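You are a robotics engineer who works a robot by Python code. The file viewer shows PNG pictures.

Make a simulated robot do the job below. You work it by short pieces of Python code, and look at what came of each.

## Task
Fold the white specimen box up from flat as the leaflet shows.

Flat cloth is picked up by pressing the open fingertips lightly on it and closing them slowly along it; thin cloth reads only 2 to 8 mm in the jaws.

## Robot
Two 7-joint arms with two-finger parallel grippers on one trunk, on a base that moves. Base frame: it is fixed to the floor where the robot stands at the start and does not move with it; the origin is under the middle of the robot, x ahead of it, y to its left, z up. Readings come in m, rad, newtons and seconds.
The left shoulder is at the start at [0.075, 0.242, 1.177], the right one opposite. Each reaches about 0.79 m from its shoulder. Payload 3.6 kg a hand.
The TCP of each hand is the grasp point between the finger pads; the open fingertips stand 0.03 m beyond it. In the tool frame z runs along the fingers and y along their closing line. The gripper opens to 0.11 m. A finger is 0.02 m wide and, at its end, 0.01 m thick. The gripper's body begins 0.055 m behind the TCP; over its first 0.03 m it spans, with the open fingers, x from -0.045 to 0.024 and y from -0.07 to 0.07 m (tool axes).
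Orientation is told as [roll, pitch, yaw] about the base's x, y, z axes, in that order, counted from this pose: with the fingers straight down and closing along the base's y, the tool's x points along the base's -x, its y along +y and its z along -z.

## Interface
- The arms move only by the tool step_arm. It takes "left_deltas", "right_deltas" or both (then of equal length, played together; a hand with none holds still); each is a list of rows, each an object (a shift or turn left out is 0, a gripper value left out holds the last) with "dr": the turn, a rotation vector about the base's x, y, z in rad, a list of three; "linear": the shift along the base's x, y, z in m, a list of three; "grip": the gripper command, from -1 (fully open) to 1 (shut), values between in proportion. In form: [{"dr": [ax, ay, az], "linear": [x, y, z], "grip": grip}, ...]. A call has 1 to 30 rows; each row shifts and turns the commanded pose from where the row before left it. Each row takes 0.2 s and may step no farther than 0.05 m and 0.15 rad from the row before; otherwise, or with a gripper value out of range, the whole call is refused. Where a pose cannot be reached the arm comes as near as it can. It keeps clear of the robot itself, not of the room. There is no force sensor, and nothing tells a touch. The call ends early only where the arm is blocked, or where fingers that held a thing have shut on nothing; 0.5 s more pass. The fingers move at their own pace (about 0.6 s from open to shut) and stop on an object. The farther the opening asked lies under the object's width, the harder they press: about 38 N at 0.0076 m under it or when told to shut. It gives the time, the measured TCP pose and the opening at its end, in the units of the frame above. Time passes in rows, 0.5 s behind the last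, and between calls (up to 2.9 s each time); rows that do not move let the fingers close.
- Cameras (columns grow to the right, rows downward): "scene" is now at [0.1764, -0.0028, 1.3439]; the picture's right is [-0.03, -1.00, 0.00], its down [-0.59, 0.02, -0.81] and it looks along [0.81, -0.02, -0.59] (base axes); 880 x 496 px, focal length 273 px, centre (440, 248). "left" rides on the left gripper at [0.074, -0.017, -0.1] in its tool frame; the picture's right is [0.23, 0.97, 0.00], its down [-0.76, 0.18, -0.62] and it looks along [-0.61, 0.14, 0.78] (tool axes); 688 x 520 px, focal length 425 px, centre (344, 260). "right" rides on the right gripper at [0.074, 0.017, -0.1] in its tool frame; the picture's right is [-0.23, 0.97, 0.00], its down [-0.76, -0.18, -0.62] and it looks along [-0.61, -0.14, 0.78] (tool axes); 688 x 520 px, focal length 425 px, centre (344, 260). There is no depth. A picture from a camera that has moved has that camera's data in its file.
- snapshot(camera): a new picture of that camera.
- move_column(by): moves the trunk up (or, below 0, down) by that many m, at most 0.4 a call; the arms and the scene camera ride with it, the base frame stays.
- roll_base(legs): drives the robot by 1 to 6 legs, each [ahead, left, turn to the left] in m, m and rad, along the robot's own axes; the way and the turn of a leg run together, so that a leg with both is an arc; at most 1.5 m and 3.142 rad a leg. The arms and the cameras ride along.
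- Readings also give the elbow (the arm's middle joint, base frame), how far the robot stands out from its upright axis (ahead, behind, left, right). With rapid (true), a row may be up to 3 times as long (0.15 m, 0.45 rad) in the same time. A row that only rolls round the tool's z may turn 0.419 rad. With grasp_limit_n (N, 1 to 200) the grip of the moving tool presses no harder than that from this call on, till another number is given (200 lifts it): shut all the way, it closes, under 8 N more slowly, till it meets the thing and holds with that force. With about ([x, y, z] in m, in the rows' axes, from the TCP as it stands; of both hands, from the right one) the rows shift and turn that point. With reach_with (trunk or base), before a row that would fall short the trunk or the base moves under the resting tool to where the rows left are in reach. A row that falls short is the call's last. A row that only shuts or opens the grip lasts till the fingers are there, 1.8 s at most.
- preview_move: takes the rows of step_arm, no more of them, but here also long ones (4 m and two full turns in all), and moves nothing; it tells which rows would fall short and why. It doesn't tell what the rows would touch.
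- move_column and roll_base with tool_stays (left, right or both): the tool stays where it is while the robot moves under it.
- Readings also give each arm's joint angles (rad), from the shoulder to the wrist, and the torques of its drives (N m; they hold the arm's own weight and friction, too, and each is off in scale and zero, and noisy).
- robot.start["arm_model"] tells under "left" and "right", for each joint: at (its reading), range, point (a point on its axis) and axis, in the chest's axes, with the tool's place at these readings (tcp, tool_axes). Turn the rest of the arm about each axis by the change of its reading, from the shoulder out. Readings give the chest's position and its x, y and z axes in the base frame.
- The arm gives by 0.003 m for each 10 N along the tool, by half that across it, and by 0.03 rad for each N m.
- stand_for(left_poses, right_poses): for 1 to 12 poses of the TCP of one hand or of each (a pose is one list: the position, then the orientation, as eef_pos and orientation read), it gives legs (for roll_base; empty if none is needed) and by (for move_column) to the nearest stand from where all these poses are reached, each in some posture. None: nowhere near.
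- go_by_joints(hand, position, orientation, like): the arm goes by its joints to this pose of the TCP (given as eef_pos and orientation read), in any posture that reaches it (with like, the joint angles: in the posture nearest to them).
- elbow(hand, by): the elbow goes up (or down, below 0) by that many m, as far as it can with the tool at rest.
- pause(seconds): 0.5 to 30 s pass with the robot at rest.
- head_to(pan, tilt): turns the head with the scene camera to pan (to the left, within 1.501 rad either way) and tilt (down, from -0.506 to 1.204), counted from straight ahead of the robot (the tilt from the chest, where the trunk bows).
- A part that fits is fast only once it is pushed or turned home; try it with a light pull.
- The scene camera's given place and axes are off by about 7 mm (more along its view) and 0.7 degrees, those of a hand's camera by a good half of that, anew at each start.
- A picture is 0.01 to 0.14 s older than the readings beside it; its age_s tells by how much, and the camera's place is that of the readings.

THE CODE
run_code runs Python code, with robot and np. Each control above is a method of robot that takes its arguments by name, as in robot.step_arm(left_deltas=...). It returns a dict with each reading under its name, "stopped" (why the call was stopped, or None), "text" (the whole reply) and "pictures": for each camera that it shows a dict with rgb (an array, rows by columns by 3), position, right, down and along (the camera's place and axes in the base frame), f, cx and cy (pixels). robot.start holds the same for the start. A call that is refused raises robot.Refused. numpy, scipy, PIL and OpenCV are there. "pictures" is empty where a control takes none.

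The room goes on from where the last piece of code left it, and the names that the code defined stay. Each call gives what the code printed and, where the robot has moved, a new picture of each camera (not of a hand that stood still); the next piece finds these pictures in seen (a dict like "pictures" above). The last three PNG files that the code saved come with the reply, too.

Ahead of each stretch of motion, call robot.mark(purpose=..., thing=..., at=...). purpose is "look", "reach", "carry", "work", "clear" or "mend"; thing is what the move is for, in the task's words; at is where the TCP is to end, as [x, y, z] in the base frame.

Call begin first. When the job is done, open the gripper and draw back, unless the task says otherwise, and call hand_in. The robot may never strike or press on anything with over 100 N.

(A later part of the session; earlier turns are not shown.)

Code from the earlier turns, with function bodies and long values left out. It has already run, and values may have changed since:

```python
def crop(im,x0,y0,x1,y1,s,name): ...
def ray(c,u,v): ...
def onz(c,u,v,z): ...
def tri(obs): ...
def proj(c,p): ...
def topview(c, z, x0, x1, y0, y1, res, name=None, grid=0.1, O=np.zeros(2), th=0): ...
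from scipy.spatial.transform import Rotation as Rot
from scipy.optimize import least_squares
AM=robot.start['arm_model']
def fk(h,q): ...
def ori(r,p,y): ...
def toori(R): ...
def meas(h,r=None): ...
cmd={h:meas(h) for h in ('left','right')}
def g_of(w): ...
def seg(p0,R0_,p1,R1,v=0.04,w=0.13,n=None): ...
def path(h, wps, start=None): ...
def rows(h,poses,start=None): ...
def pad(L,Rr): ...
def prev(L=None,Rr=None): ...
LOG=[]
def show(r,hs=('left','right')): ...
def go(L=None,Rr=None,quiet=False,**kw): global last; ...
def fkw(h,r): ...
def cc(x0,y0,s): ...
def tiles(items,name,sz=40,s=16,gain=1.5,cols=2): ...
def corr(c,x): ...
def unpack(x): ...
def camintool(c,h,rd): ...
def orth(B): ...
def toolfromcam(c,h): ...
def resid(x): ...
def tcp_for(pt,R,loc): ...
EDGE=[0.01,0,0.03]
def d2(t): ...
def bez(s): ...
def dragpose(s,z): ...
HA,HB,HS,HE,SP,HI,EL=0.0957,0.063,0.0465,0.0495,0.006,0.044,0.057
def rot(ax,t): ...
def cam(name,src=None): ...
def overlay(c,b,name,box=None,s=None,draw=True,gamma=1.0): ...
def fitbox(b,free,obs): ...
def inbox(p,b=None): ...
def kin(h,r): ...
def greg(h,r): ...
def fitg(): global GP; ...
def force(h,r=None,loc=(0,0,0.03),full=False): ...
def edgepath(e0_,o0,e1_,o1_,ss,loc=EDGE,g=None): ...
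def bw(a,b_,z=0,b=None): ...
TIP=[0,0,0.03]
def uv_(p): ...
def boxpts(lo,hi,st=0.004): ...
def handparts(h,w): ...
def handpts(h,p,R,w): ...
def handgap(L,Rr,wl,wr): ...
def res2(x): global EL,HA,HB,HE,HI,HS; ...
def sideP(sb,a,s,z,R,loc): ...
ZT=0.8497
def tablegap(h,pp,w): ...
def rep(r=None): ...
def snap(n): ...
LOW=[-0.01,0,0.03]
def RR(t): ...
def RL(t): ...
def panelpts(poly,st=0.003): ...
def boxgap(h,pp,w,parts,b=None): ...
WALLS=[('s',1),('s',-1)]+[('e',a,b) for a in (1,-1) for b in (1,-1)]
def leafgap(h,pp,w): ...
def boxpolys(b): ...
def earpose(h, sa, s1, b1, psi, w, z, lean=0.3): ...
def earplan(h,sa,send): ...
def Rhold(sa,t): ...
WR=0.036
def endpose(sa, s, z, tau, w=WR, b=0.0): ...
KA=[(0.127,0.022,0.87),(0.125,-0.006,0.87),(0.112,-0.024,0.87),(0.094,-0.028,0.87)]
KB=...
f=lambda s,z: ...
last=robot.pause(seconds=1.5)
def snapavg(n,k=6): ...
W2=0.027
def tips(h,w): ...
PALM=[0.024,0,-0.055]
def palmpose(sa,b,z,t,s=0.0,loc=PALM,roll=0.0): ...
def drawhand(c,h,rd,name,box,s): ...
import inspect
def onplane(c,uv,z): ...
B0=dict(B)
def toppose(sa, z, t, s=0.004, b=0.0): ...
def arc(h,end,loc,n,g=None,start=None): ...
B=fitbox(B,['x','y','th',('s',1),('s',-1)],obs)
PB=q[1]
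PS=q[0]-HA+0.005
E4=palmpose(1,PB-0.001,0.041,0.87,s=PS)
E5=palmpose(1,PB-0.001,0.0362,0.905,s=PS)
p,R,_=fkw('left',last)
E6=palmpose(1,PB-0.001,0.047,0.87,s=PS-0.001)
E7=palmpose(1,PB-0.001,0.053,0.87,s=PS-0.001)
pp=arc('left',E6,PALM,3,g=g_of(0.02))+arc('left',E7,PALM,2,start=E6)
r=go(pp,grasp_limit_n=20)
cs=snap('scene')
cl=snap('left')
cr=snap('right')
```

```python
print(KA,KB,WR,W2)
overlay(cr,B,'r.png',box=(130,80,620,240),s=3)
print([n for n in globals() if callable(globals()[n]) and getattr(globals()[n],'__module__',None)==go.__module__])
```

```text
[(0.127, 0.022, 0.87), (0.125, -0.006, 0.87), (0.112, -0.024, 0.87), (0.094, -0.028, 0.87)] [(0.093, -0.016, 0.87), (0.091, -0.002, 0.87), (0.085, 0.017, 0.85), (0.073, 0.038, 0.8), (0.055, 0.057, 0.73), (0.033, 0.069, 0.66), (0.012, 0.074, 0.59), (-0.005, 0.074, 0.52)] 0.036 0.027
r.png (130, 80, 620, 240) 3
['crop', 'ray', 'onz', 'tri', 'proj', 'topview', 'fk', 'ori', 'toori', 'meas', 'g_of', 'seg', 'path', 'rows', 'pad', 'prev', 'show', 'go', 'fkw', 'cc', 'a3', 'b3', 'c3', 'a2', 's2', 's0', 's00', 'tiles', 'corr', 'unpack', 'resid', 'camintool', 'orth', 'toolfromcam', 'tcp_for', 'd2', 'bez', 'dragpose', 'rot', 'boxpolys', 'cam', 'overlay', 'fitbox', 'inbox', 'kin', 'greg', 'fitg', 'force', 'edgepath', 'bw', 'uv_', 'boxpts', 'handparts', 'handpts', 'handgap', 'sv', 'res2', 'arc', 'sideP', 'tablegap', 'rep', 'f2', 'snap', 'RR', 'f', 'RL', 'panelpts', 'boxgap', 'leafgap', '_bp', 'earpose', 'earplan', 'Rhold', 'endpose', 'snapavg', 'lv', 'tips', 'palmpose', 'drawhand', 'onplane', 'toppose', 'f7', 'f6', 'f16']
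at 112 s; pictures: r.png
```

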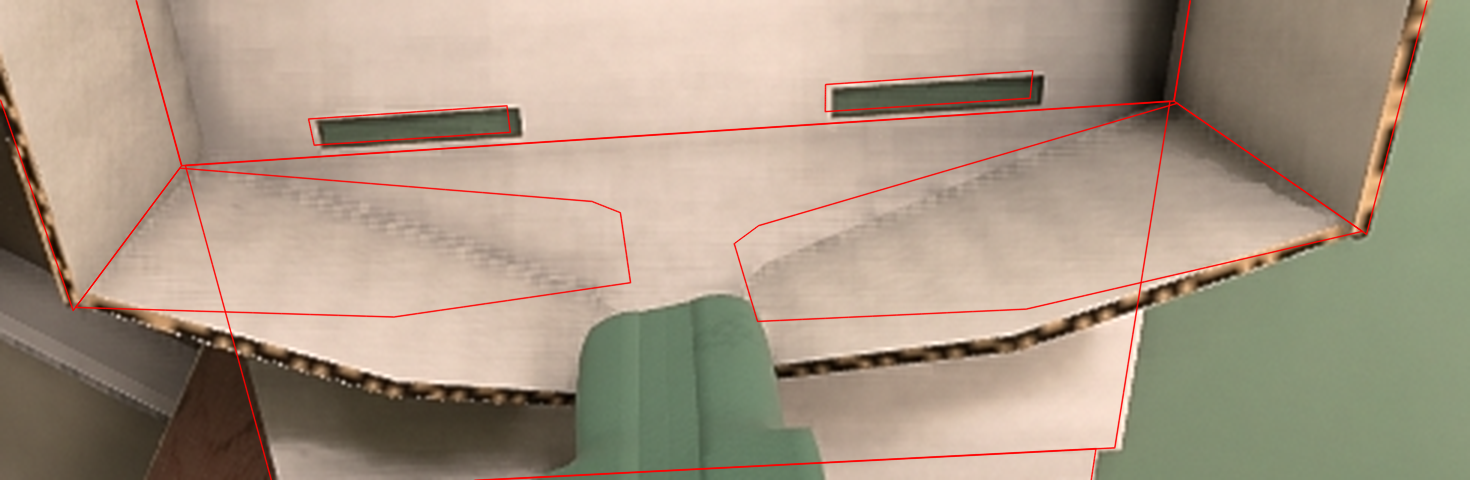

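```python
f3=cc(130,80,3)
obs=[(cr,('slot',-1,1),1,f3(317,121)),(cr,('slot',-1,1),0,f3(519,108)),(cr,('slot',-1,1),3,f3(522,135)),(cr,('slot',-1,1),2,f3(321,148)),
(cr,('slot',-1,-1),0,f3(832,89)),(cr,('slot',-1,-1),1,f3(1044,75)),(cr,('slot',-1,-1),2,f3(1042,103)),(cr,('slot',-1,-1),3,f3(832,117))]
B=fitbox(B,['x','y','th'],obs)
B['w',1]=np.pi/2;B['p',1]=np.pi/2;B['i',1]=np.pi/2;B['e',-1,1]=B['e',-1,-1]=np.radians(74)
for uv,z in (((380,92),ZT),((550,150),ZT),((665,322),0.45),((665,322),0.48),((880,248),0.80),((880,248),0.9)):
    q=onplane(cs,uv,z);print(uv,q.round(3),uv_(q).round(3))
for b in (0,0.005,0.01,0.015):
    pp=[(*endpose(-1,*k,b=b),None) for k in KA+KB[:3]]
    print(b,tablegap('right',pp,WR))
for k in KA:
    p,R=endpose(-1,*k);print(p.round(3),(p-0.25*R[:,2]).round(3),uv_(p-0.25*R[:,2]).round(3))
for b in (0.02,0.03,0.04,0.05): print(b,uv_(bw(-HA,b)).round(4))
for s in (0.03,0.04,0.05,0.06): print(s,uv_(bw(-HA-s,0)).round(4))
for i,r_ in enumerate(LOG[-26:]): print(len(LOG)-26+i,r_['t'],np.round(inbox(meas('left',r_)[0],B0),3),r_['left_orientation'],r_['left_opening'],'|',np.round(inbox(meas('right',r_)[0]+meas('right',r_)[1]@EDGE,B0),4),r_['right_orientation'],r_['right_opening'],force('right',r_).round(0))
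```

```text
{'x': 0.5518, 'y': -0.0834, 'th': 1.5361} res [ 0.4  0.1 -0.8  0.2 -0.7  0.1  0.9 -0.2  1.  -0.1 -0.7  0.2 -1.   0.
  0.8 -0.4]
(380, 92) [1.255 0.106 0.85 ] [0.535 0.688]
(550, 150) [ 0.897 -0.363  0.85 ] [0.543 0.098]
(665, 322) [ 0.522 -0.754  0.45 ] [ 0.489 -0.442]
(665, 322) [ 0.514 -0.729  0.48 ] [ 0.467 -0.426]
(880, 248) [ 0.548 -1.026  0.8  ] [ 0.677 -0.64 ]
(880, 248) [ 0.499 -0.83   0.9  ] [ 0.517 -0.516]
0 [68 58 48 33 32 32 36]
0.005 [70 61 51 36 35 35 39]
0.01 [73 64 54 39 38 37 41]
0.015 [76 67 57 42 41 40 44]
[ 0.543 -0.339  0.879] [ 0.536 -0.53   1.04 ] [ 0.362 -0.256]
[ 0.543 -0.337  0.851] [ 0.536 -0.528  1.012] [ 0.36  -0.255]
[ 0.543 -0.324  0.833] [ 0.537 -0.515  0.994] [ 0.353 -0.244]
[ 0.544 -0.306  0.829] [ 0.537 -0.497  0.99 ] [ 0.342 -0.23 ]
0.02 [0.1378 0.0168]
0.03 [0.1298 0.011 ]
0.04 [0.1217 0.0051]
0.05 [ 0.1136 -0.0008]
0.03 [0.1717 0.0044]
0.04 [ 0.1776 -0.0037]
0.05 [ 0.1835 -0.0118]
0.06 [ 0.1893 -0.0199]
28 72.2 [0.056 0.062 0.047] [-0.006, 0.002, -1.446] 0.0013 | [-0.0944 -0.0005  0.0572] [-0.007, 0.295, -1.448] 0.064 [ 1.  1. -4.]
29 74.7 [ 0.142 -0.04   0.095] [0.001, -0.298, -1.522] 0.1103 | [-0.0139 -0.0006  0.0116] [0.0, 0.551, -1.445] 0.0639 [ 3. -0.  9.]
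30 78.3 [0.083 0.002 0.044] [-0.006, -0.293, -1.439] 0.0642 | [-0.0139 -0.0006  0.0116] [0.0, 0.551, -1.445] 0.0639 [ 3. -1.  9.]
31 84.1 [ 0.219  0.003 -0.024] [-0.874, 0.003, 0.125] 0.0357 | [-0.0137 -0.0006  0.0116] [0.0, 0.551, -1.445] 0.0639 [ 3. -0.  9.]
32 86.1 [0.115 0.003 0.089] [-0.52, -0.003, 0.132] 0.0359 | [-0.0137 -0.0006  0.0116] [0.0, 0.552, -1.445] 0.0639 [ 3. -0.  9.]
33 87.7 [ 0.081 -0.002  0.079] [-0.103, -0.006, 0.131] 0.0359 | [-0.0143 -0.0017  0.011 ] [0.001, 0.549, -1.447] 0.0641 [1. 2. 2.]
34 88.8 [ 0.105 -0.     0.084] [-0.412, -0.001, 0.128] 0.0271 | [-0.0145 -0.0016  0.0108] [0.002, 0.552, -1.445] 0.064 [-1.  2. 11.]
35 90.0 [ 0.091 -0.     0.075] [-0.259, -0.005, 0.128] 0.0271 | [-0.0144 -0.0017  0.0108] [0.003, 0.55, -1.445] 0.064 [ 1. -1. 10.]
36 92.5 [0.094 0.    0.074] [-0.355, 0.003, 0.125] 0.0269 | [-0.0974  0.0007  0.0555] [-0.003, 0.084, -1.445] 0.03 [ 1.  0. -2.]
37 93.6 [0.096 0.001 0.075] [-0.355, 0.001, 0.125] 0.0269 | [-0.0977 -0.0015  0.0398] [0.003, 0.079, -1.446] 0.0129 [ 1. -5. 20.]
38 94.6 [0.095 0.001 0.075] [-0.354, 0.001, 0.125] 0.0269 | [-0.0988 -0.0015  0.033 ] [0.002, 0.076, -1.448] 0.0001 [ 0. -3.  5.]
39 95.3 [ 0.095 -0.001  0.066] [-0.244, -0.002, 0.125] 0.027 | [-0.0993 -0.0016  0.0327] [0.002, 0.076, -1.448] 0.0001 [ 0. -4.  5.]
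40 96.8 [0.09  0.001 0.046] [0.005, 0.001, 0.126] 0.0152 | [-0.0985 -0.001   0.0311] [0.002, 0.076, -1.448] 0.0001 [ 1. -3.  3.]
41 97.5 [ 0.092 -0.002  0.044] [0.007, 0.0, 0.127] 0.0055 | [-0.0982 -0.0011  0.0312] [0.004, 0.076, -1.448] 0.0001 [ 2. -3.  5.]
42 98.1 [ 0.093 -0.002  0.044] [0.004, 0.001, 0.127] 0.0056 | [-0.0981 -0.001   0.0313] [0.006, 0.077, -1.449] 0.0001 [ 3. -3.  4.]
43 98.8 [0.094 0.001 0.041] [0.004, 0.001, 0.127] 0.0226 | [-0.1    -0.0002  0.0284] [0.0, 0.079, -1.446] 0.0001 [ 1. -1. -2.]
44 99.9 [ 0.095 -0.     0.051] [0.006, 0.003, 0.127] 0.0116 | [-0.1001 -0.0006  0.0287] [0.0, 0.079, -1.446] 0.0001 [ 1. -1. -3.]
45 101.0 [ 0.095 -0.001  0.038] [0.006, 0.003, 0.126] 0.0057 | [-0.0983 -0.0007  0.0304] [0.002, 0.077, -1.446] 0.0001 [ 2. -3.  0.]
46 102.0 [ 0.094 -0.001  0.035] [0.006, 0.001, 0.126] 0.006 | [-0.0981 -0.0004  0.0304] [0.002, 0.077, -1.446] 0.0001 [ 3. -3. -1.]
47 102.6 [0.093 0.    0.032] [0.006, 0.0, 0.126] 0.0155 | [-0.0982 -0.0005  0.0301] [0.002, 0.079, -1.446] 0.0001 [ 1. -2. -0.]
48 104.9 [ 0.096 -0.028  0.044] [0.0, -0.932, 0.125] 0.0155 | [-0.0977 -0.0013  0.0285] [0.002, 0.08, -1.446] 0.0001 [ 1. -0. -2.]
49 106.2 [ 0.091 -0.038  0.035] [0.002, -0.863, -0.016] 0.0151 | [-0.0976 -0.0011  0.0284] [0.0, 0.08, -1.446] 0.0001 [ 1.  0. -2.]
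50 107.2 [ 0.096 -0.037  0.034] [0.0, -0.862, -0.028] 0.0053 | [-0.0977 -0.001   0.0287] [0.0, 0.079, -1.446] 0.0001 [ 1. -0. -1.]
51 108.5 [ 0.096 -0.039  0.028] [-0.004, -0.854, -0.028] 0.0061 | [-0.0978 -0.0011  0.0292] [0.002, 0.079, -1.446] 0.0001 [ 2. -0. -3.]
52 110.3 [ 0.096 -0.037  0.028] [-0.001, -0.87, -0.03] 0.0069 | [-0.0975 -0.0007  0.0297] [0.002, 0.079, -1.446] 0.0001 [ 1. -0. -2.]
53 111.5 [ 0.095 -0.038  0.035] [-0.001, -0.868, -0.03] 0.0204 | [-0.098  -0.0007  0.0303] [0.002, 0.079, -1.446] 0.0001 [ 1. -0. -2.]
at 112 s; pictures: none, as the robot has not moved
```

```python
from scipy.interpolate import PchipInterpolator as PC
def spline(h,keys,start=None):
    # keys: (row, p, R, g); smooth through the keys
    p0,R0_=start or cmd[h];ts=[0]+[k[0] for k in keys]
    P_=PC(ts,[p0]+[k[1] for k in keys]);E_=PC(ts,np.unwrap([toori(R0_)]+[toori(k[2]) for k in keys],axis=0))
    out=[]
    for i in range(1,ts[-1]+1):
        k=next(k for k in keys if k[0]>=i);out.append((P_(i),ori(*E_(i)),k[3]))
    return out
def steps(h,pp):
    rr=rows(h,pp);return np.round([np.linalg.norm(x['linear']) for x in rr],3),np.round([np.linalg.norm(x['dr']) for x in rr],3)
Y0=B['th']-np.pi/2;Y1=B['th']-np.pi
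def tp(a,b,z,R,loc=TIP): return tcp_for(bw(a,b,z),R,loc),R
RH=Rhold(1,0.5)
L=spline('left',[(3,*tp(HA,-0.012,0.068,ori(0,-0.62,Y0-0.08)),g_of(0.04)),
                 (9,*tp(0.05,0.0,0.072,ori(0,-0.52,Y0-0.88)),g_of(0.064)),
                 (13,*tp(0.032,0.0,0.04,ori(0,-0.5,Y0-1.43)),None),
                 (15,*tp(0.033,0.0,0.008,RH,LOW),None),
                 (17,*tp(0.033,0.0,-0.005,RH,LOW),None)])
RB=0.0
Rr=spline('right',[(2,*tp(-0.117,0,0.06,ori(0.05,0.06,-1.3)),None),
                   (13,*endpose(-1,0.124,0.032,0.84,b=RB),g_of(WR)),
                   (15,*endpose(-1,*KA[1],b=RB),None),(16,*endpose(-1,*KA[2],b=RB),None),(17,*endpose(-1,*KA[3],b=RB),None)])
print(*steps('left',L),sep='\n');print(*steps('right',Rr),sep='\n')
ALL=WALLS+[('w',1),('p',1),('i',1),('w',-1),('p',-1),('i',-1)]
print('gap hands',handgap(L,Rr,0.064,WR))
print('L box',boxgap('left',L,[0.02,0.025,0.035,0.04,0.05]+[0.064]*12,ALL));print('R box',boxgap('right',Rr,[0,0,0.01]+[WR]*14,ALL))
print('R table',tablegap('right',Rr,WR));print('leaf',leafgap('left',L,0.064))
prev(L,Rr)
ROLL=[(-0.009,0.064,.42),(-0.0135,0.060,.42),(-0.0175,0.0545,.38),(-0.0195,0.048,.31),(-0.0188,0.041,.25)]
nxt=[(*endpose(-1,*k,b=RB),None) for k in KB]+[(*endpose(-1,*k,w=W2,b=RB),None) for k in ROLL]+[(*endpose(-1,-0.012,0.016,0,w=0.016),None),(*palmpose(-1,0.03,0.046,0.9),None)]
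print('later',handgap(L[-1:],nxt,0.064,WR))
prev(L,Rr+nxt[:8:2]+nxt[8:])
```

```text
[0.026 0.022 0.01  0.003 0.005 0.007 0.008 0.007 0.006 0.006 0.009 0.011
 0.012 0.02  0.019 0.009 0.004]
[0.106 0.095 0.068 0.075 0.117 0.146 0.161 0.162 0.148 0.145 0.153 0.141
 0.111 0.093 0.048 0.    0.   ]
[0.02  0.011 0.005 0.01  0.013 0.016 0.017 0.018 0.017 0.016 0.014 0.011
 0.009 0.017 0.022 0.022 0.018]
[0.07  0.081 0.107 0.137 0.159 0.173 0.179 0.176 0.166 0.146 0.119 0.083
 0.04  0.02  0.01  0.    0.   ]
gap hands [ 61  57  64  74  95 124 155 180 192 204 215 225 231 240 247 234 217]
L box [ 3  7 17 21 23 22 17 17 18 21 20 16 15 10  9  4  3]
R box [17 27 26 24 28 35 40 35 36 39 44 45 40 29 19 16  5]
R table [50 61 60 58 58 59 61 61 64 67 71 72 71 63 58 48 33]
leaf [100 107 111 113 117 123 131 137 140 136 128 123 117 106  96  94  93]
right hand would fall short: row 11, 12, 13, 14, 15, 16, 17 (row 11: joint 7 at its end (1 is at the shoulder); short by 0.011 m and 0.087 rad; another posture of the arm reaches the last pose; with reach_with the robot looks for a place from which the rows are in reach)
later [215 213 209 201 186 163 141 124 116 112 110 107 106  75  77]
right hand would fall short: row 11, 12, 13, 14, 15, 16, 17, 18, 19, 20, 28 (row 11: joint 7 at its end (1 is at the shoulder); short by 0.011 m and 0.087 rad; another posture of the arm reaches the last pose; with reach_with the robot looks for a place from which the rows are in reach)
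at 112 s; pictures: scene
```

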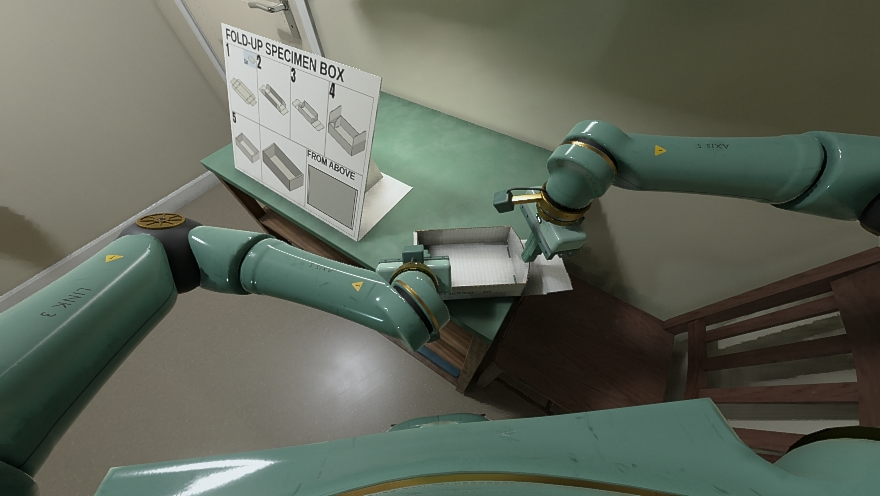

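```python
def ik(h,p,R,q0,fix=None,r=None,bounds=True):
    r=r or last;C=np.array(r['chest axes']).T;c=np.array(r['chest position'])
    pl,Rl=C.T@(p-c),C.T@R;rg=np.array(AM[h]['range'])
    if not bounds: rg=rg+[-3,3]
    def f(q):
        a,b,_=fk(h,q);e=np.r_[(a-pl)*5,Rot.from_matrix(b@Rl.T).as_rotvec()]
        return np.r_[e,(q[fix[0]]-fix[1])] if fix else np.r_[e,0.003*(q-q0)]
    s=least_squares(f,np.clip(q0,rg[:,0]+1e-3,rg[:,1]-1e-3),bounds=(rg[:,0],rg[:,1]))
    return s.x,np.linalg.norm(s.fun[:6]),fk(h,s.x)[2][3]@C.T+c
q=np.array(last['right_joint angles'])
for i,(p,R,_) in enumerate(Rr+nxt):
    q,e,el=ik('right',p,R,q,bounds=False);print(i+1,q.round(2),round(e,3),el.round(2))
```

```text
1 [ 1.61  0.92 -1.64  2.16 -2.21  1.68 -1.02] 0.0 [ 0.43 -0.48  1.15]
2 [ 1.64  0.94 -1.65  2.19 -2.21  1.69 -1.09] 0.0 [ 0.43 -0.48  1.16]
3 [ 1.65  0.97 -1.66  2.22 -2.23  1.65 -1.17] 0.0 [ 0.42 -0.49  1.16]
4 [ 1.64  1.04 -1.67  2.26 -2.25  1.58 -1.28] 0.0 [ 0.4  -0.5   1.16]
5 [ 1.63  1.13 -1.67  2.29 -2.25  1.47 -1.43] 0.0 [ 0.38 -0.52  1.16]
6 [ 1.6   1.23 -1.67  2.3  -2.19  1.32 -1.62] 0.0 [ 0.35 -0.53  1.16]
7 [ 1.57  1.34 -1.68  2.27 -2.07  1.15 -1.87] 0.0 [ 0.32 -0.54  1.16]
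8 [ 1.53  1.42 -1.68  2.21 -1.86  1.02 -2.19] 0.0 [ 0.29 -0.55  1.16]
9 [ 1.49  1.46 -1.68  2.12 -1.61  0.95 -2.57] 0.0 [ 0.28 -0.55  1.16]
10 [ 1.45  1.47 -1.68  2.01 -1.38  0.97 -2.94] 0.0 [ 0.28 -0.55  1.16]
11 [ 1.42  1.46 -1.68  1.91 -1.22  1.04 -3.24] 0.0 [ 0.28 -0.55  1.16]
12 [ 1.39  1.43 -1.68  1.82 -1.12  1.1  -3.44] 0.0 [ 0.29 -0.55  1.15]
13 [ 1.36  1.41 -1.69  1.77 -1.07  1.13 -3.54] 0.0 [ 0.29 -0.55  1.15]
14 [ 1.32  1.39 -1.7   1.72 -1.01  1.11 -3.61] 0.0 [ 0.3  -0.55  1.14]
15 [ 1.27  1.35 -1.71  1.67 -0.96  1.08 -3.67] 0.0 [ 0.3  -0.54  1.13]
16 [ 1.23  1.31 -1.71  1.66 -0.94  1.02 -3.67] 0.0 [ 0.31 -0.54  1.12]
17 [ 1.23  1.28 -1.72  1.69 -0.95  0.96 -3.62] 0.0 [ 0.32 -0.54  1.12]
18 [ 1.25  1.3  -1.72  1.72 -0.97  0.97 -3.58] 0.0 [ 0.32 -0.54  1.12]
19 [ 1.28  1.32 -1.71  1.75 -0.99  0.98 -3.54] 0.0 [ 0.31 -0.54  1.13]
20 [ 1.33  1.35 -1.7   1.82 -1.06  0.99 -3.44] 0.0 [ 0.31 -0.54  1.14]
21 [ 1.4   1.36 -1.7   1.91 -1.18  1.   -3.27] 0.0 [ 0.31 -0.55  1.15]
22 [ 1.48  1.35 -1.69  2.   -1.34  1.02 -3.05] 0.0 [ 0.31 -0.54  1.15]
23 [ 1.54  1.3  -1.69  2.07 -1.48  1.05 -2.84] 0.0 [ 0.33 -0.54  1.15]
24 [ 1.59  1.24 -1.7   2.12 -1.61  1.09 -2.67] 0.0 [ 0.35 -0.53  1.16]
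25 [ 1.63  1.16 -1.71  2.15 -1.72  1.13 -2.53] 0.0 [ 0.37 -0.52  1.16]
26 [ 1.67  1.09 -1.74  2.16 -1.84  1.21 -2.42] 0.0 [ 0.39 -0.51  1.16]
27 [ 1.66  1.07 -1.74  2.16 -1.86  1.2  -2.4 ] 0.0 [ 0.39 -0.51  1.16]
28 [ 1.67  1.03 -1.76  2.16 -1.9   1.22 -2.36] 0.0 [ 0.4  -0.5   1.16]
29 [ 1.69  0.98 -1.79  2.15 -1.97  1.28 -2.31] 0.0 [ 0.42 -0.49  1.16]
30 [ 1.7   0.94 -1.81  2.15 -2.01  1.32 -2.28] 0.0 [ 0.43 -0.48  1.17]
31 [ 1.76  0.74 -1.93  2.1  -2.16  1.51 -2.17] 0.0 [ 0.47 -0.44  1.18]
32 [ 1.56  0.72 -2.16  2.36 -3.63  1.85 -1.71] 0.0 [ 0.46 -0.43  1.12]
at 112 s; pictures: none, as the robot has not moved
```

```python
FL=rot([0,0,1],np.pi)
def flip(pr): return pr[0],pr[1]@FL
MB=np.array([-0.045,0,-0.06])
def palm2(sa,b,z,t,s=0.0,loc=PALM,fl=False):
    R=ori(0,-t,B['th']-np.pi/2)
    if fl:R=R@FL
    return tcp_for(bw(sa*(HA+s),b,z),R,loc),R
V=endpose(-1,-0.008,0.005,0,w=0.016)
opts={'a':(palm2(-1,0.03,0.04,0.89),False),'b':(palm2(-1,-0.04,0.04,-0.76,loc=MB),False),'c':(palm2(-1,0.04,0.04,0.76,loc=MB,fl=True),True),'d':(palm2(-1,-0.03,0.04,-0.89,fl=True),True)}
for k,(pr,fl) in opts.items():
    mid=tp(-0.117,0,0.06,ori(0,0,-2.3 if fl else -0.7))
    v=flip(V) if fl else V
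    print(k,'tips',inbox(pr[0]+pr[1]@TIP).round(3));prev(None,[(*mid,None),(*v,None)]+[(a,b,None) for a,b in seg(*v,*pr,n=8)])
    q=np.array([1.76,0.74,-1.93,2.1,-2.16,1.51,-2.17+(np.pi if fl else 0)])
    for a,b in seg(*v,*pr,n=8): q,e,el=ik('right',a,b,q,bounds=False)
    for q1 in (0.8,1.1,1.4,1.7,2.0,2.3):
        qq,e,el=ik('right',*pr,q,fix=(0,q1),bounds=False);print('   ',qq.round(2),round(e,3),el.round(2))
```

```text
a tips [-0.094 -0.051  0.005]
right hand would fall short: row 8, 9, 10 (row 8: joint 3, 5 at its end (1 is at the shoulder); short by 0.003 m and 0.122 rad; another posture of the arm reaches the last pose; with reach_with the robot looks for a place from which the rows are in reach)
    [ 0.8   0.82 -1.34  2.34 -3.8   1.84 -2.28] 0.0 [ 0.36 -0.46  1.  ]
    [ 1.1   0.84 -1.67  2.34 -3.74  1.86 -2.07] 0.0 [ 0.4  -0.46  1.04]
    [ 1.4   0.78 -2.    2.34 -3.67  1.85 -1.84] 0.0 [ 0.44 -0.45  1.09]
    [ 1.7   0.63 -2.34  2.34 -3.57  1.81 -1.52] 0.0 [ 0.48 -0.41  1.15]
    [ 2.    0.23 -2.72  2.34 -3.4   1.68 -0.96] 0.0 [ 0.52 -0.31  1.24]
    [ 2.25 -0.66 -3.14  2.35 -3.2   1.22  0.18] 0.063 [ 0.45 -0.05  1.28]
b tips [-0.094  0.055  0.006]
every row is in reach
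    [ 0.88  0.55 -0.9   1.67 -3.15  3.14 -3.59] 0.102 [ 0.42 -0.39  0.98]
    [ 1.1   0.58 -1.19  1.59 -2.54  2.66 -3.16] 0.0 [ 0.45 -0.39  1.03]
    [ 1.4   0.62 -1.62  1.59 -1.95  2.16 -2.87] 0.0 [ 0.47 -0.4   1.09]
    [ 1.7   0.55 -2.07  1.59 -1.51  1.8  -2.81] 0.0 [ 0.5  -0.39  1.16]
    [ 2.    0.29 -2.6   1.59 -0.92  1.45 -2.97] 0.0 [ 0.52 -0.32  1.24]
    [ 2.2  -0.21 -3.14  1.69 -0.1   1.26 -3.5 ] 0.083 [ 0.5  -0.18  1.29]
c tips [-0.094 -0.055  0.006]
right hand would fall short: row 9, 10 (row 9: joint 3, 5 at its end (1 is at the shoulder); short by 0.004 m and 0.105 rad; another posture of the arm reaches the last pose; with reach_with the robot looks for a place from which the rows are in reach)
    [ 0.8   0.8  -1.22  2.32 -3.61  1.88  0.75] 0.0 [ 0.37 -0.45  1.  ]
    [ 1.1   0.84 -1.55  2.32 -3.52  1.83  0.99] 0.0 [ 0.41 -0.46  1.04]
    [ 1.4   0.81 -1.88  2.32 -3.43  1.76  1.23] 0.0 [ 0.44 -0.45  1.09]
    [ 1.7   0.7  -2.21  2.32 -3.33  1.66  1.53] 0.0 [ 0.47 -0.43  1.15]
    [ 2.    0.42 -2.58  2.32 -3.21  1.49  1.99] 0.0 [ 0.51 -0.36  1.23]
    [ 2.29 -0.56 -3.14  2.33 -3.26  1.06  3.34] 0.015 [ 0.46 -0.08  1.29]
d tips [-0.094  0.051  0.005]
every row is in reach
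    [ 0.91  0.53 -0.95  1.55 -3.06  3.14 -0.47] 0.137 [ 0.42 -0.38  0.99]
    [ 1.1   0.52 -1.19  1.44 -2.72  2.92 -0.3 ] 0.0 [ 0.46 -0.38  1.02]
    [ 1.4   0.56 -1.67  1.44 -1.92  2.28  0.12] 0.0 [ 0.48 -0.39  1.09]
    [ 1.7   0.46 -2.16  1.44 -1.41  1.9   0.16] 0.0 [ 0.51 -0.36  1.15]
    [ 2.    0.06 -2.86  1.44 -0.61  1.58 -0.17] 0.0 [ 0.53 -0.26  1.24]
    [ 2.15 -0.19 -3.14  1.6  -0.18  1.42 -0.4 ] 0.132 [ 0.51 -0.19  1.28]
at 112 s; pictures: scene
```

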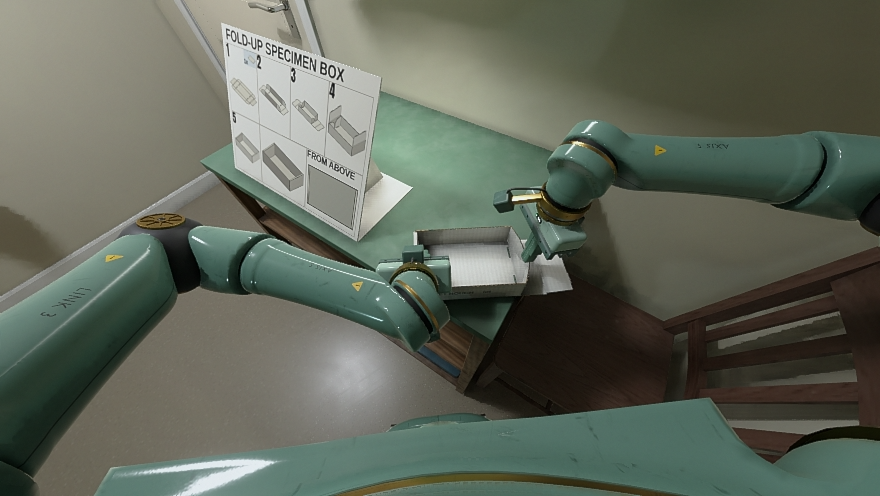

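```python
def slerp(Ra,Rb,f): return Rot.from_rotvec(Rot.from_matrix(Rb@Ra.T).as_rotvec()*f).as_matrix()@Ra
def flow(h,keys,R1,fr,loc=TIP,start=None):
    # keys: (row, point that loc passes, g); fr: share of the turn done at each row
    p0,R0_=start or cmd[h];loc=np.array(loc,float);ts=[0]+[k[0] for k in keys]
    P_=PC(ts,[p0+R0_@loc]+[k[1] for k in keys]);out=[]
    for i in range(1,ts[-1]+1):
        R=slerp(R0_,R1,fr[i-1] if i<=len(fr) else 1);out.append((P_(i)-R@loc,R,next(k for k in keys if k[0]>=i)[2]))
    return out
def share(w): return np.cumsum(w)/np.sum(w)
def ep(*k,**kw): return flip(endpose(-1,*k,**kw))
tipof=lambda pr:pr[0]+pr[1]@np.array(TIP)
L=flow('left',[(3,bw(HA,-0.012,0.066),g_of(0.036)),(8,bw(0.058,0,0.074),g_of(0.064)),(13,bw(0.032,0,0.035),None),(15,tipof(tp(0.033,0,0.006,RH,LOW)),None),(17,tipof(tp(0.033,0,-0.005,RH,LOW)),None)],RH,share([.3,.6]+[1]*10+[.7,.3]))
Rr=flow('right',[(2,bw(-0.119,0,0.056),None),(7,bw(-0.17,0,0.06),g_of(WR)),(13,tipof(ep(0.126,0.022,0.87)),None),(15,tipof(ep(*KA[1])),None),(16,tipof(ep(0.114,-0.023,0.87)),None),(17,tipof(ep(*KA[3])),None)],ep(*KA[0])[1],share([.5]+[1]*13+[.6]))
print(*steps('left',L),sep='\n');print(*steps('right',Rr),sep='\n')
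print('gap hands',handgap(L,Rr,0.064,WR))
print('L box',boxgap('left',L,[0.02,0.025,0.035,0.04,0.05]+[0.064]*12,ALL));print('R box',boxgap('right',Rr,[0,0,0.01]+[WR]*14,ALL))
print('R table',tablegap('right',Rr,WR));print('leaf',leafgap('left',L,0.064))
prev(L,Rr)
nxt=[(*ep(*k),None) for k in KB]+[(*ep(*k,w=W2),None) for k in ROLL]+[(*ep(-0.012,0.016,0,w=0.016),None),(*palm2(-1,-0.03,0.0457,-0.87,fl=True),None)]
print('later',handgap(L[-1:],nxt,0.064,WR),tablegap('right',nxt,0.02))
prev(L,Rr+nxt[:8:2]+nxt[8:])
print(inbox(boxpolys(B)['i',-1]),[B.get((k,-1)) for k in 'wpi'])
overlay(cr,B,'r.png',box=(0,0,688,400),s=2)
overlay(cs,B,'s.png',box=(400,200,600,340),s=7)
```

```text
[0.023 0.019 0.011 0.004 0.006 0.008 0.008 0.007 0.006 0.009 0.011 0.011
 0.011 0.018 0.017 0.008 0.003]
[0.041 0.081 0.135 0.135 0.135 0.135 0.135 0.135 0.135 0.135 0.135 0.135
 0.095 0.041 0.    0.    0.   ]
[0.018 0.011 0.008 0.011 0.013 0.014 0.013 0.014 0.017 0.018 0.018 0.016
 0.013 0.014 0.016 0.02  0.021]
[0.066 0.131 0.131 0.131 0.131 0.131 0.131 0.131 0.131 0.131 0.131 0.131
 0.131 0.131 0.079 0.    0.   ]
gap hands [ 81  97 120 148 173 176 179 186 197 209 220 230 236 242 247 236 217]
L box [ 3  5 12 17 23 22 20 21 21 21 17 16 13 11  8  4  3]
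R box [14 23 23 30 40 48 47 44 41 40 41 39 33 25 19 17  5]
R table [46 54 54 53 53 55 56 58 60 65 71 72 68 62 58 49 33]
leaf [100 106 108 112 118 125 132 135 135 127 122 118 112 103  96  94  93]
every row is in reach
later [215 213 209 201 186 163 141 124 116 112 110 107 106  75  77] [37 35 36 42 45 49 55 57 52 48 44 40 35 18  3]
every row is in reach
[[-0.1498  0.0595  0.    ]
 [-0.1938  0.056   0.    ]
 [-0.1938 -0.056   0.    ]
 [-0.1498 -0.0595  0.    ]] [None, None, None]
r.png (0, 0, 688, 400) 2
s.png (400, 200, 600, 340) 7
at 112 s; pictures: scene, r.png, s.png
```

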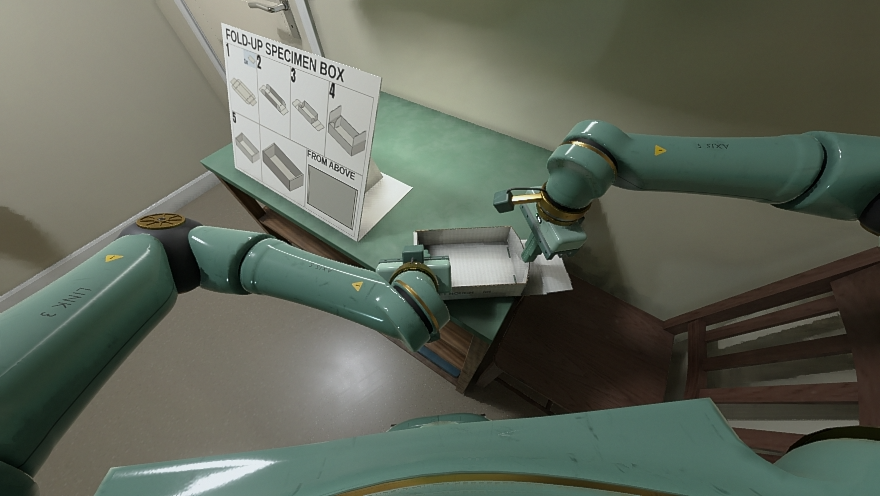

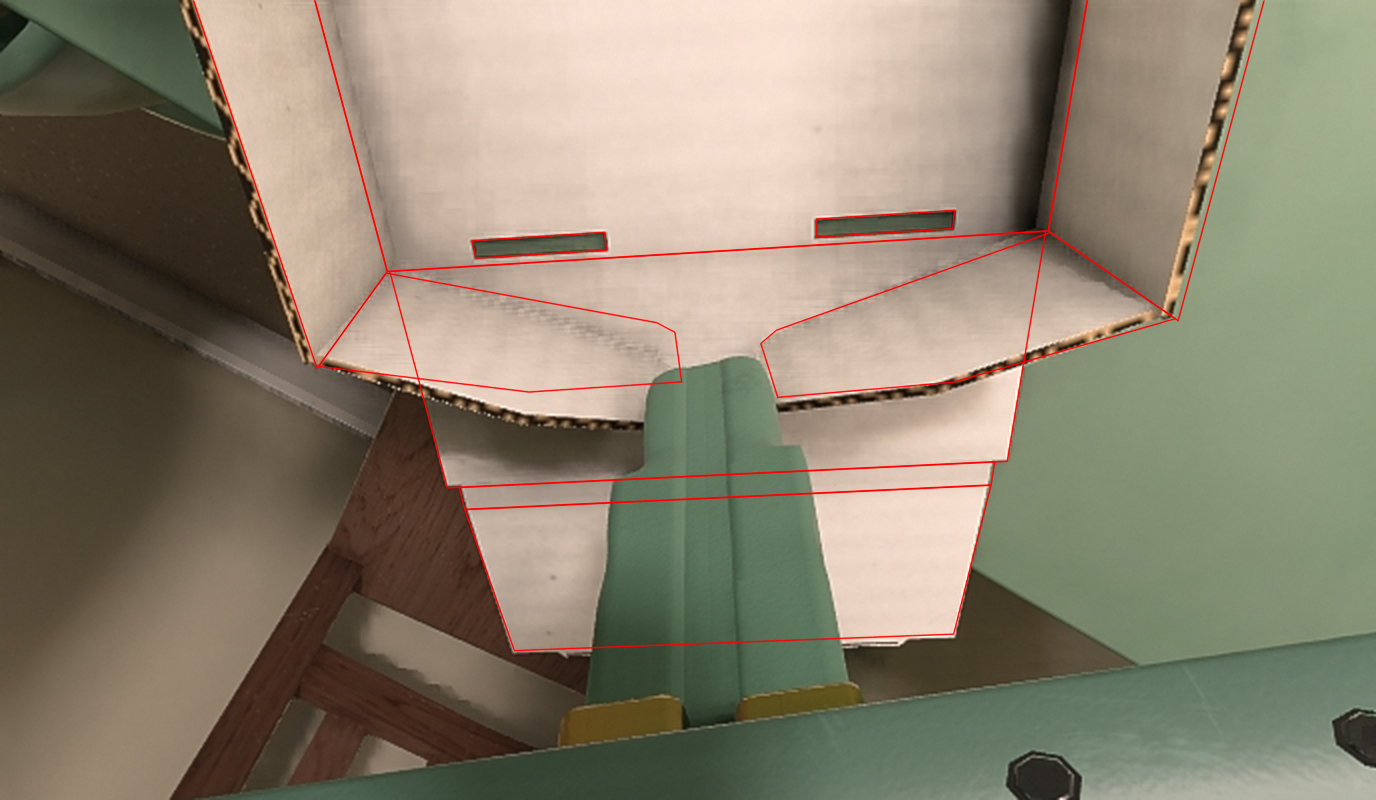

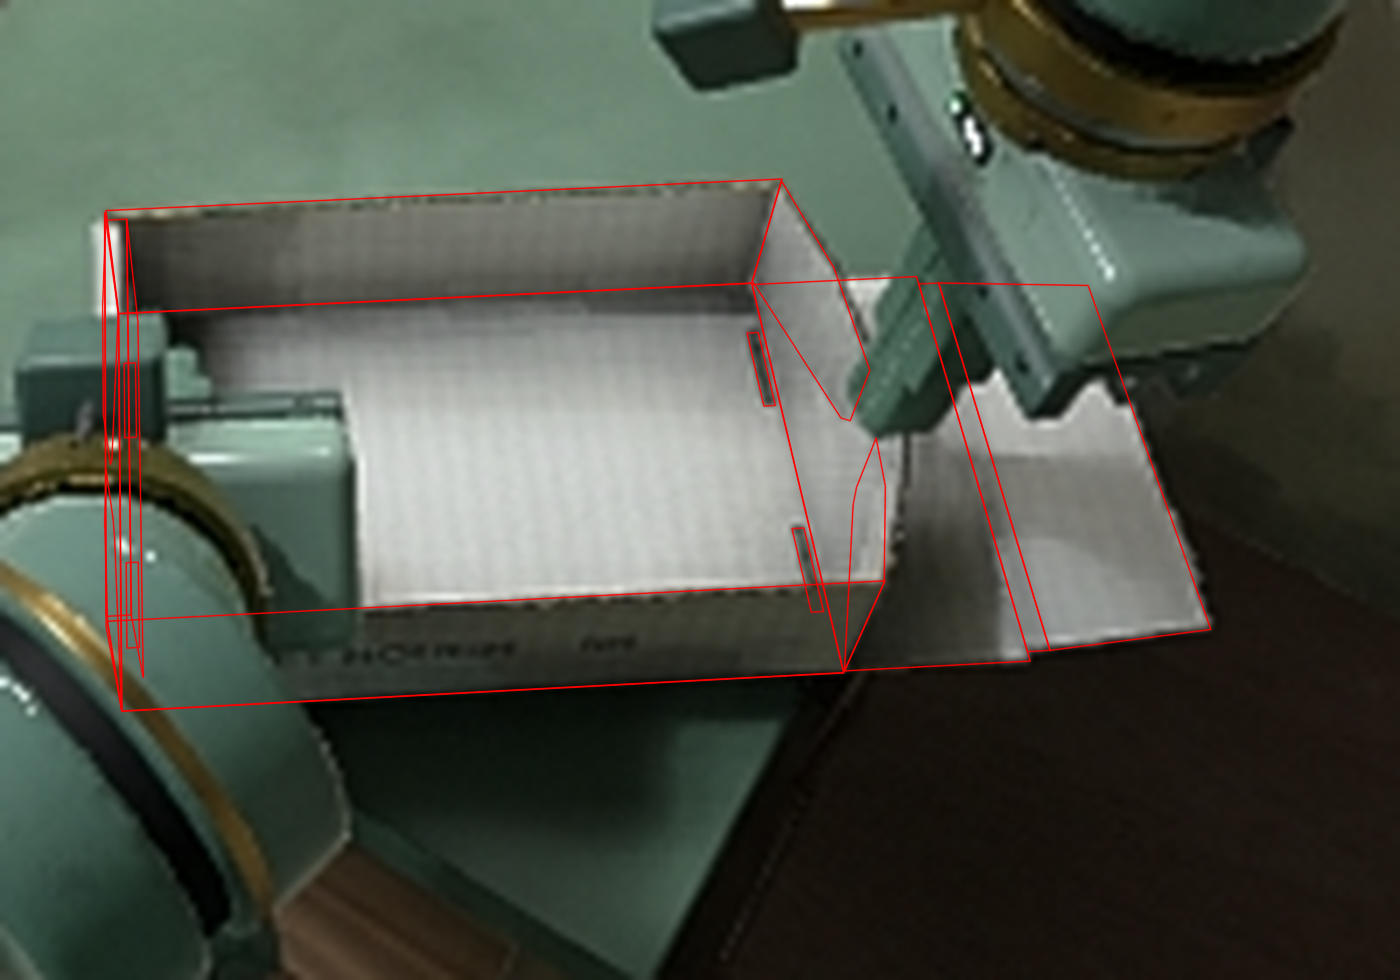

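```python
RH=Rhold(1,0.52)
L=flow('left',[(3,bw(HA,-0.012,0.066),g_of(0.036)),(8,bw(0.056,0,0.074),g_of(0.064)),(13,bw(0.018,0,0.036),None),(15,tipof(tp(0.024,0,0.006,RH,EDGE)),None),(17,tipof(tp(0.024,0,-0.005,RH,EDGE)),None)],RH,share([.3,.6]+[1]*10+[.7,.3]))
print('L box',boxgap('left',L,[0.02,0.025,0.035,0.04,0.05]+[0.064]*12,ALL),tablegap('left',L,0.064))
print(handgap(L[-1:],nxt,0.064,WR))
r=prev(L,Rr)
if 'every row' in r['text']:
    robot.mark(purpose='reach',thing='right end wall of the specimen box (left hand holds the floor)',at=Rr[-1][0].round(4).tolist())
    r=go(L,Rr,grasp_limit_n=30);rep()
    cs=snap('scene');cl=snap('left');cr=snap('right')
    overlay(cl,B,'l.png',box=(0,0,688,400),s=2)
    overlay(cs,B,'s.png',box=(400,200,620,340),s=6)
```

```text
L box [ 3  5 12 17 23 22 20 21 23 21 17 16 13 11 11 11 11] [32 50 59 61 63 65 66 67 65 59 51 42 32 20  8  1 -3]
[189 187 182 173 161 139 118 101  94  91  87  84  80  49  53]
every row is in reach
t 116.1 stopped None
left [ 0.5516 -0.0553  0.8834] [0.002, -0.528, -1.604] open 0.0636 err mm [-1.2 -2.2  5.9] rot [-0.008 -0.001  0.002]
   q [1.593, 0.337, -1.848, 1.822, 1.656, -0.897, 0.129] tq [8.41, -1.07, -0.06, -0.69, -0.23, -1.11, 0.01] elb [0.5149, 0.3158, 1.1322]
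right [ 0.5449 -0.3067  0.8288] [-0.871, 0.002, 3.11] open 0.0362 err mm [ 0.9 -0.6 -0.3] rot [ 0.001 -0.002  0.003]
   q [0.972, 1.276, -1.401, 1.676, -1.082, 1.028, -0.422] tq [9.57, 6.68, 5.8, 0.86, 0.31, 0.32, 0.05] elb [0.3089, -0.5381, 1.1004]
left fk-cmd [-2.2 -0.8  4.2] F [ 0.6  1.1 16.4] edge in box [22.9  2.1 -0.7]
right fk-cmd [-0.3  0.6 -1.4] F [ 0.5  0.3 -2.2] edge in box [-199.3   -9.6  -43.1]
l.png (0, 0, 688, 400) 2
s.png (400, 200, 620, 340) 6
at 116 s; pictures: scene, right, left, l.png, s.png
```

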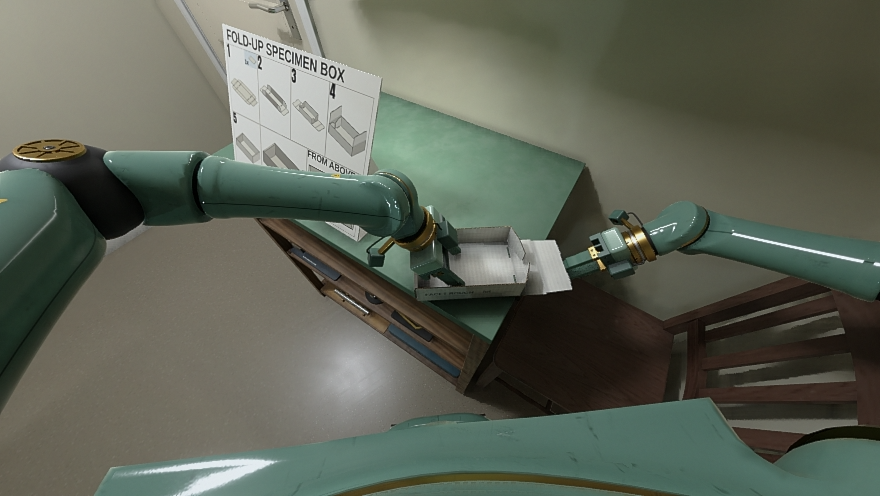

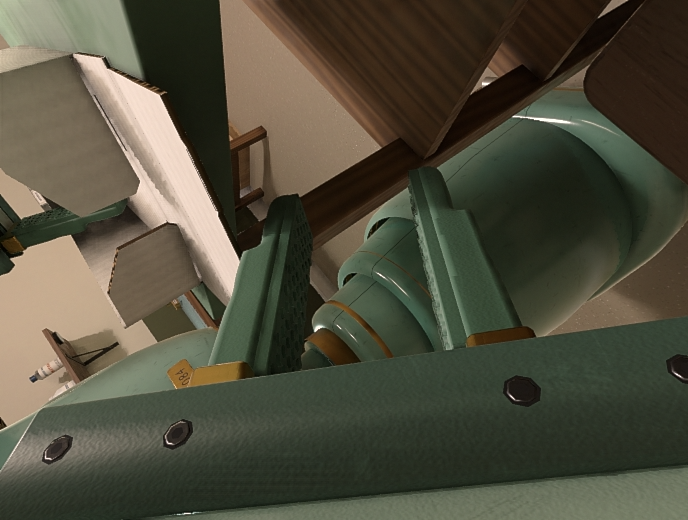

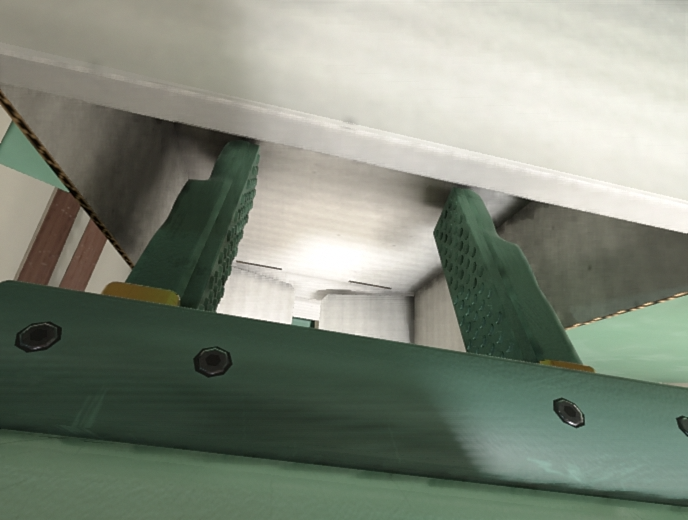

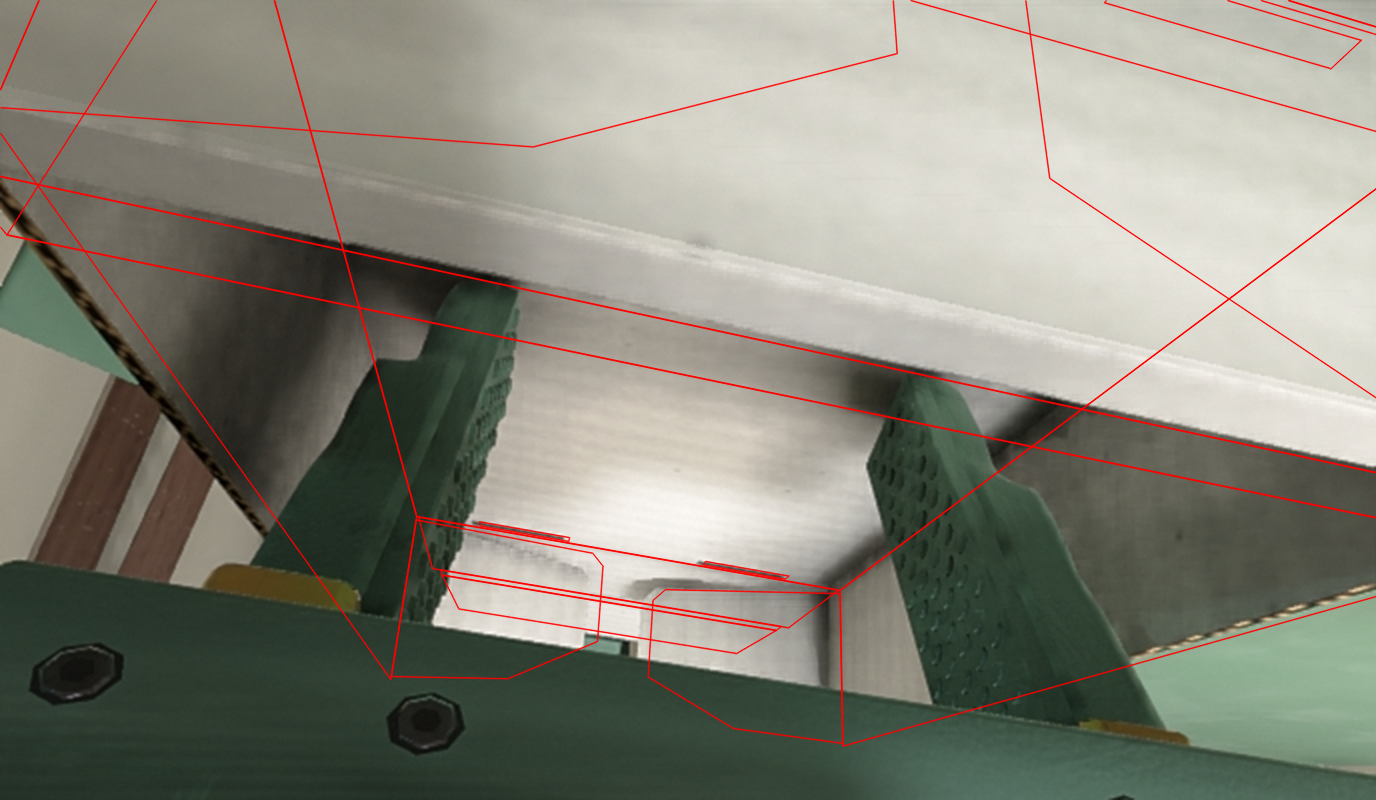

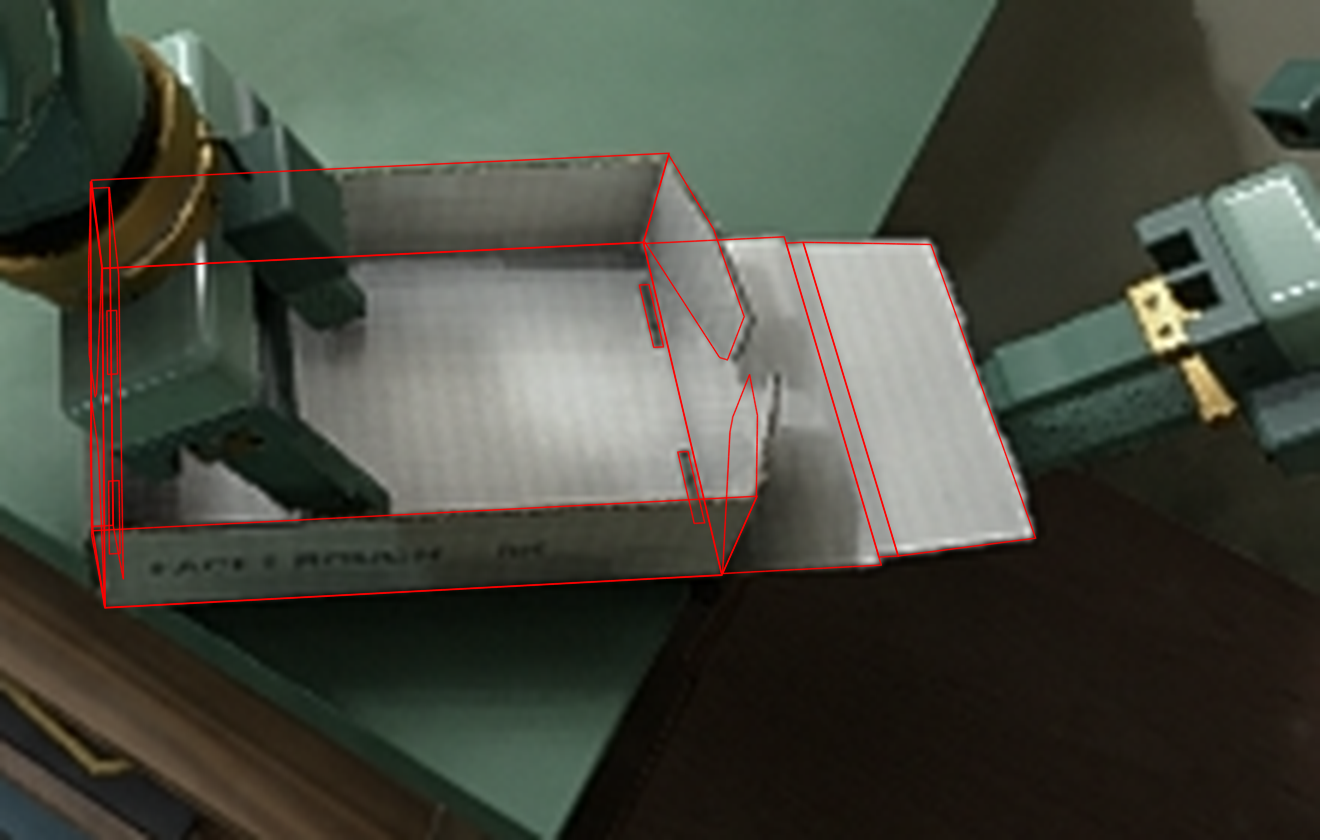

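```python
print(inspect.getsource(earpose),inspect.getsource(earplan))
overlay(cr,B,'r.png',box=(0,20,300,350),s=4)
overlay(cl,B,'l.png',box=(210,240,450,350),s=6,draw=False,gamma=2.0)
overlay(cs,B,'s.png',box=(490,215,550,305),s=12,draw=False)
```

```text
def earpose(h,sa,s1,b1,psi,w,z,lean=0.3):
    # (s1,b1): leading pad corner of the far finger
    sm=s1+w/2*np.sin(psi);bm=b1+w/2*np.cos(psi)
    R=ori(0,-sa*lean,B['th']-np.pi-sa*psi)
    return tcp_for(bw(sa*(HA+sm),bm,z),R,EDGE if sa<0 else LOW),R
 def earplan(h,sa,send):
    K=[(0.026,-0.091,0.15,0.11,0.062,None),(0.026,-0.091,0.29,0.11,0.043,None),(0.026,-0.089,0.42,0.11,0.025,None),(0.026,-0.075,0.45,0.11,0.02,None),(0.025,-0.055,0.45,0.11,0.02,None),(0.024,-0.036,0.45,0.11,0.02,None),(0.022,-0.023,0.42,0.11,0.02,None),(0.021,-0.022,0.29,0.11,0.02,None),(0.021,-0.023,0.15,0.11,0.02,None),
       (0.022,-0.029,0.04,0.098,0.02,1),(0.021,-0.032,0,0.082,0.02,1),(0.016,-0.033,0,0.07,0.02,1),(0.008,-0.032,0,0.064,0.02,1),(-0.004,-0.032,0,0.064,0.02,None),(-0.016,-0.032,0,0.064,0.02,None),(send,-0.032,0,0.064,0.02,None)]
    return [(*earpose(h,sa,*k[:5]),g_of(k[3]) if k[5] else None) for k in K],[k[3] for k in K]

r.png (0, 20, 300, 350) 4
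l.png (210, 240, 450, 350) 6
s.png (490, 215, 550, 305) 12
at 116 s; pictures: r.png, l.png, s.png
```

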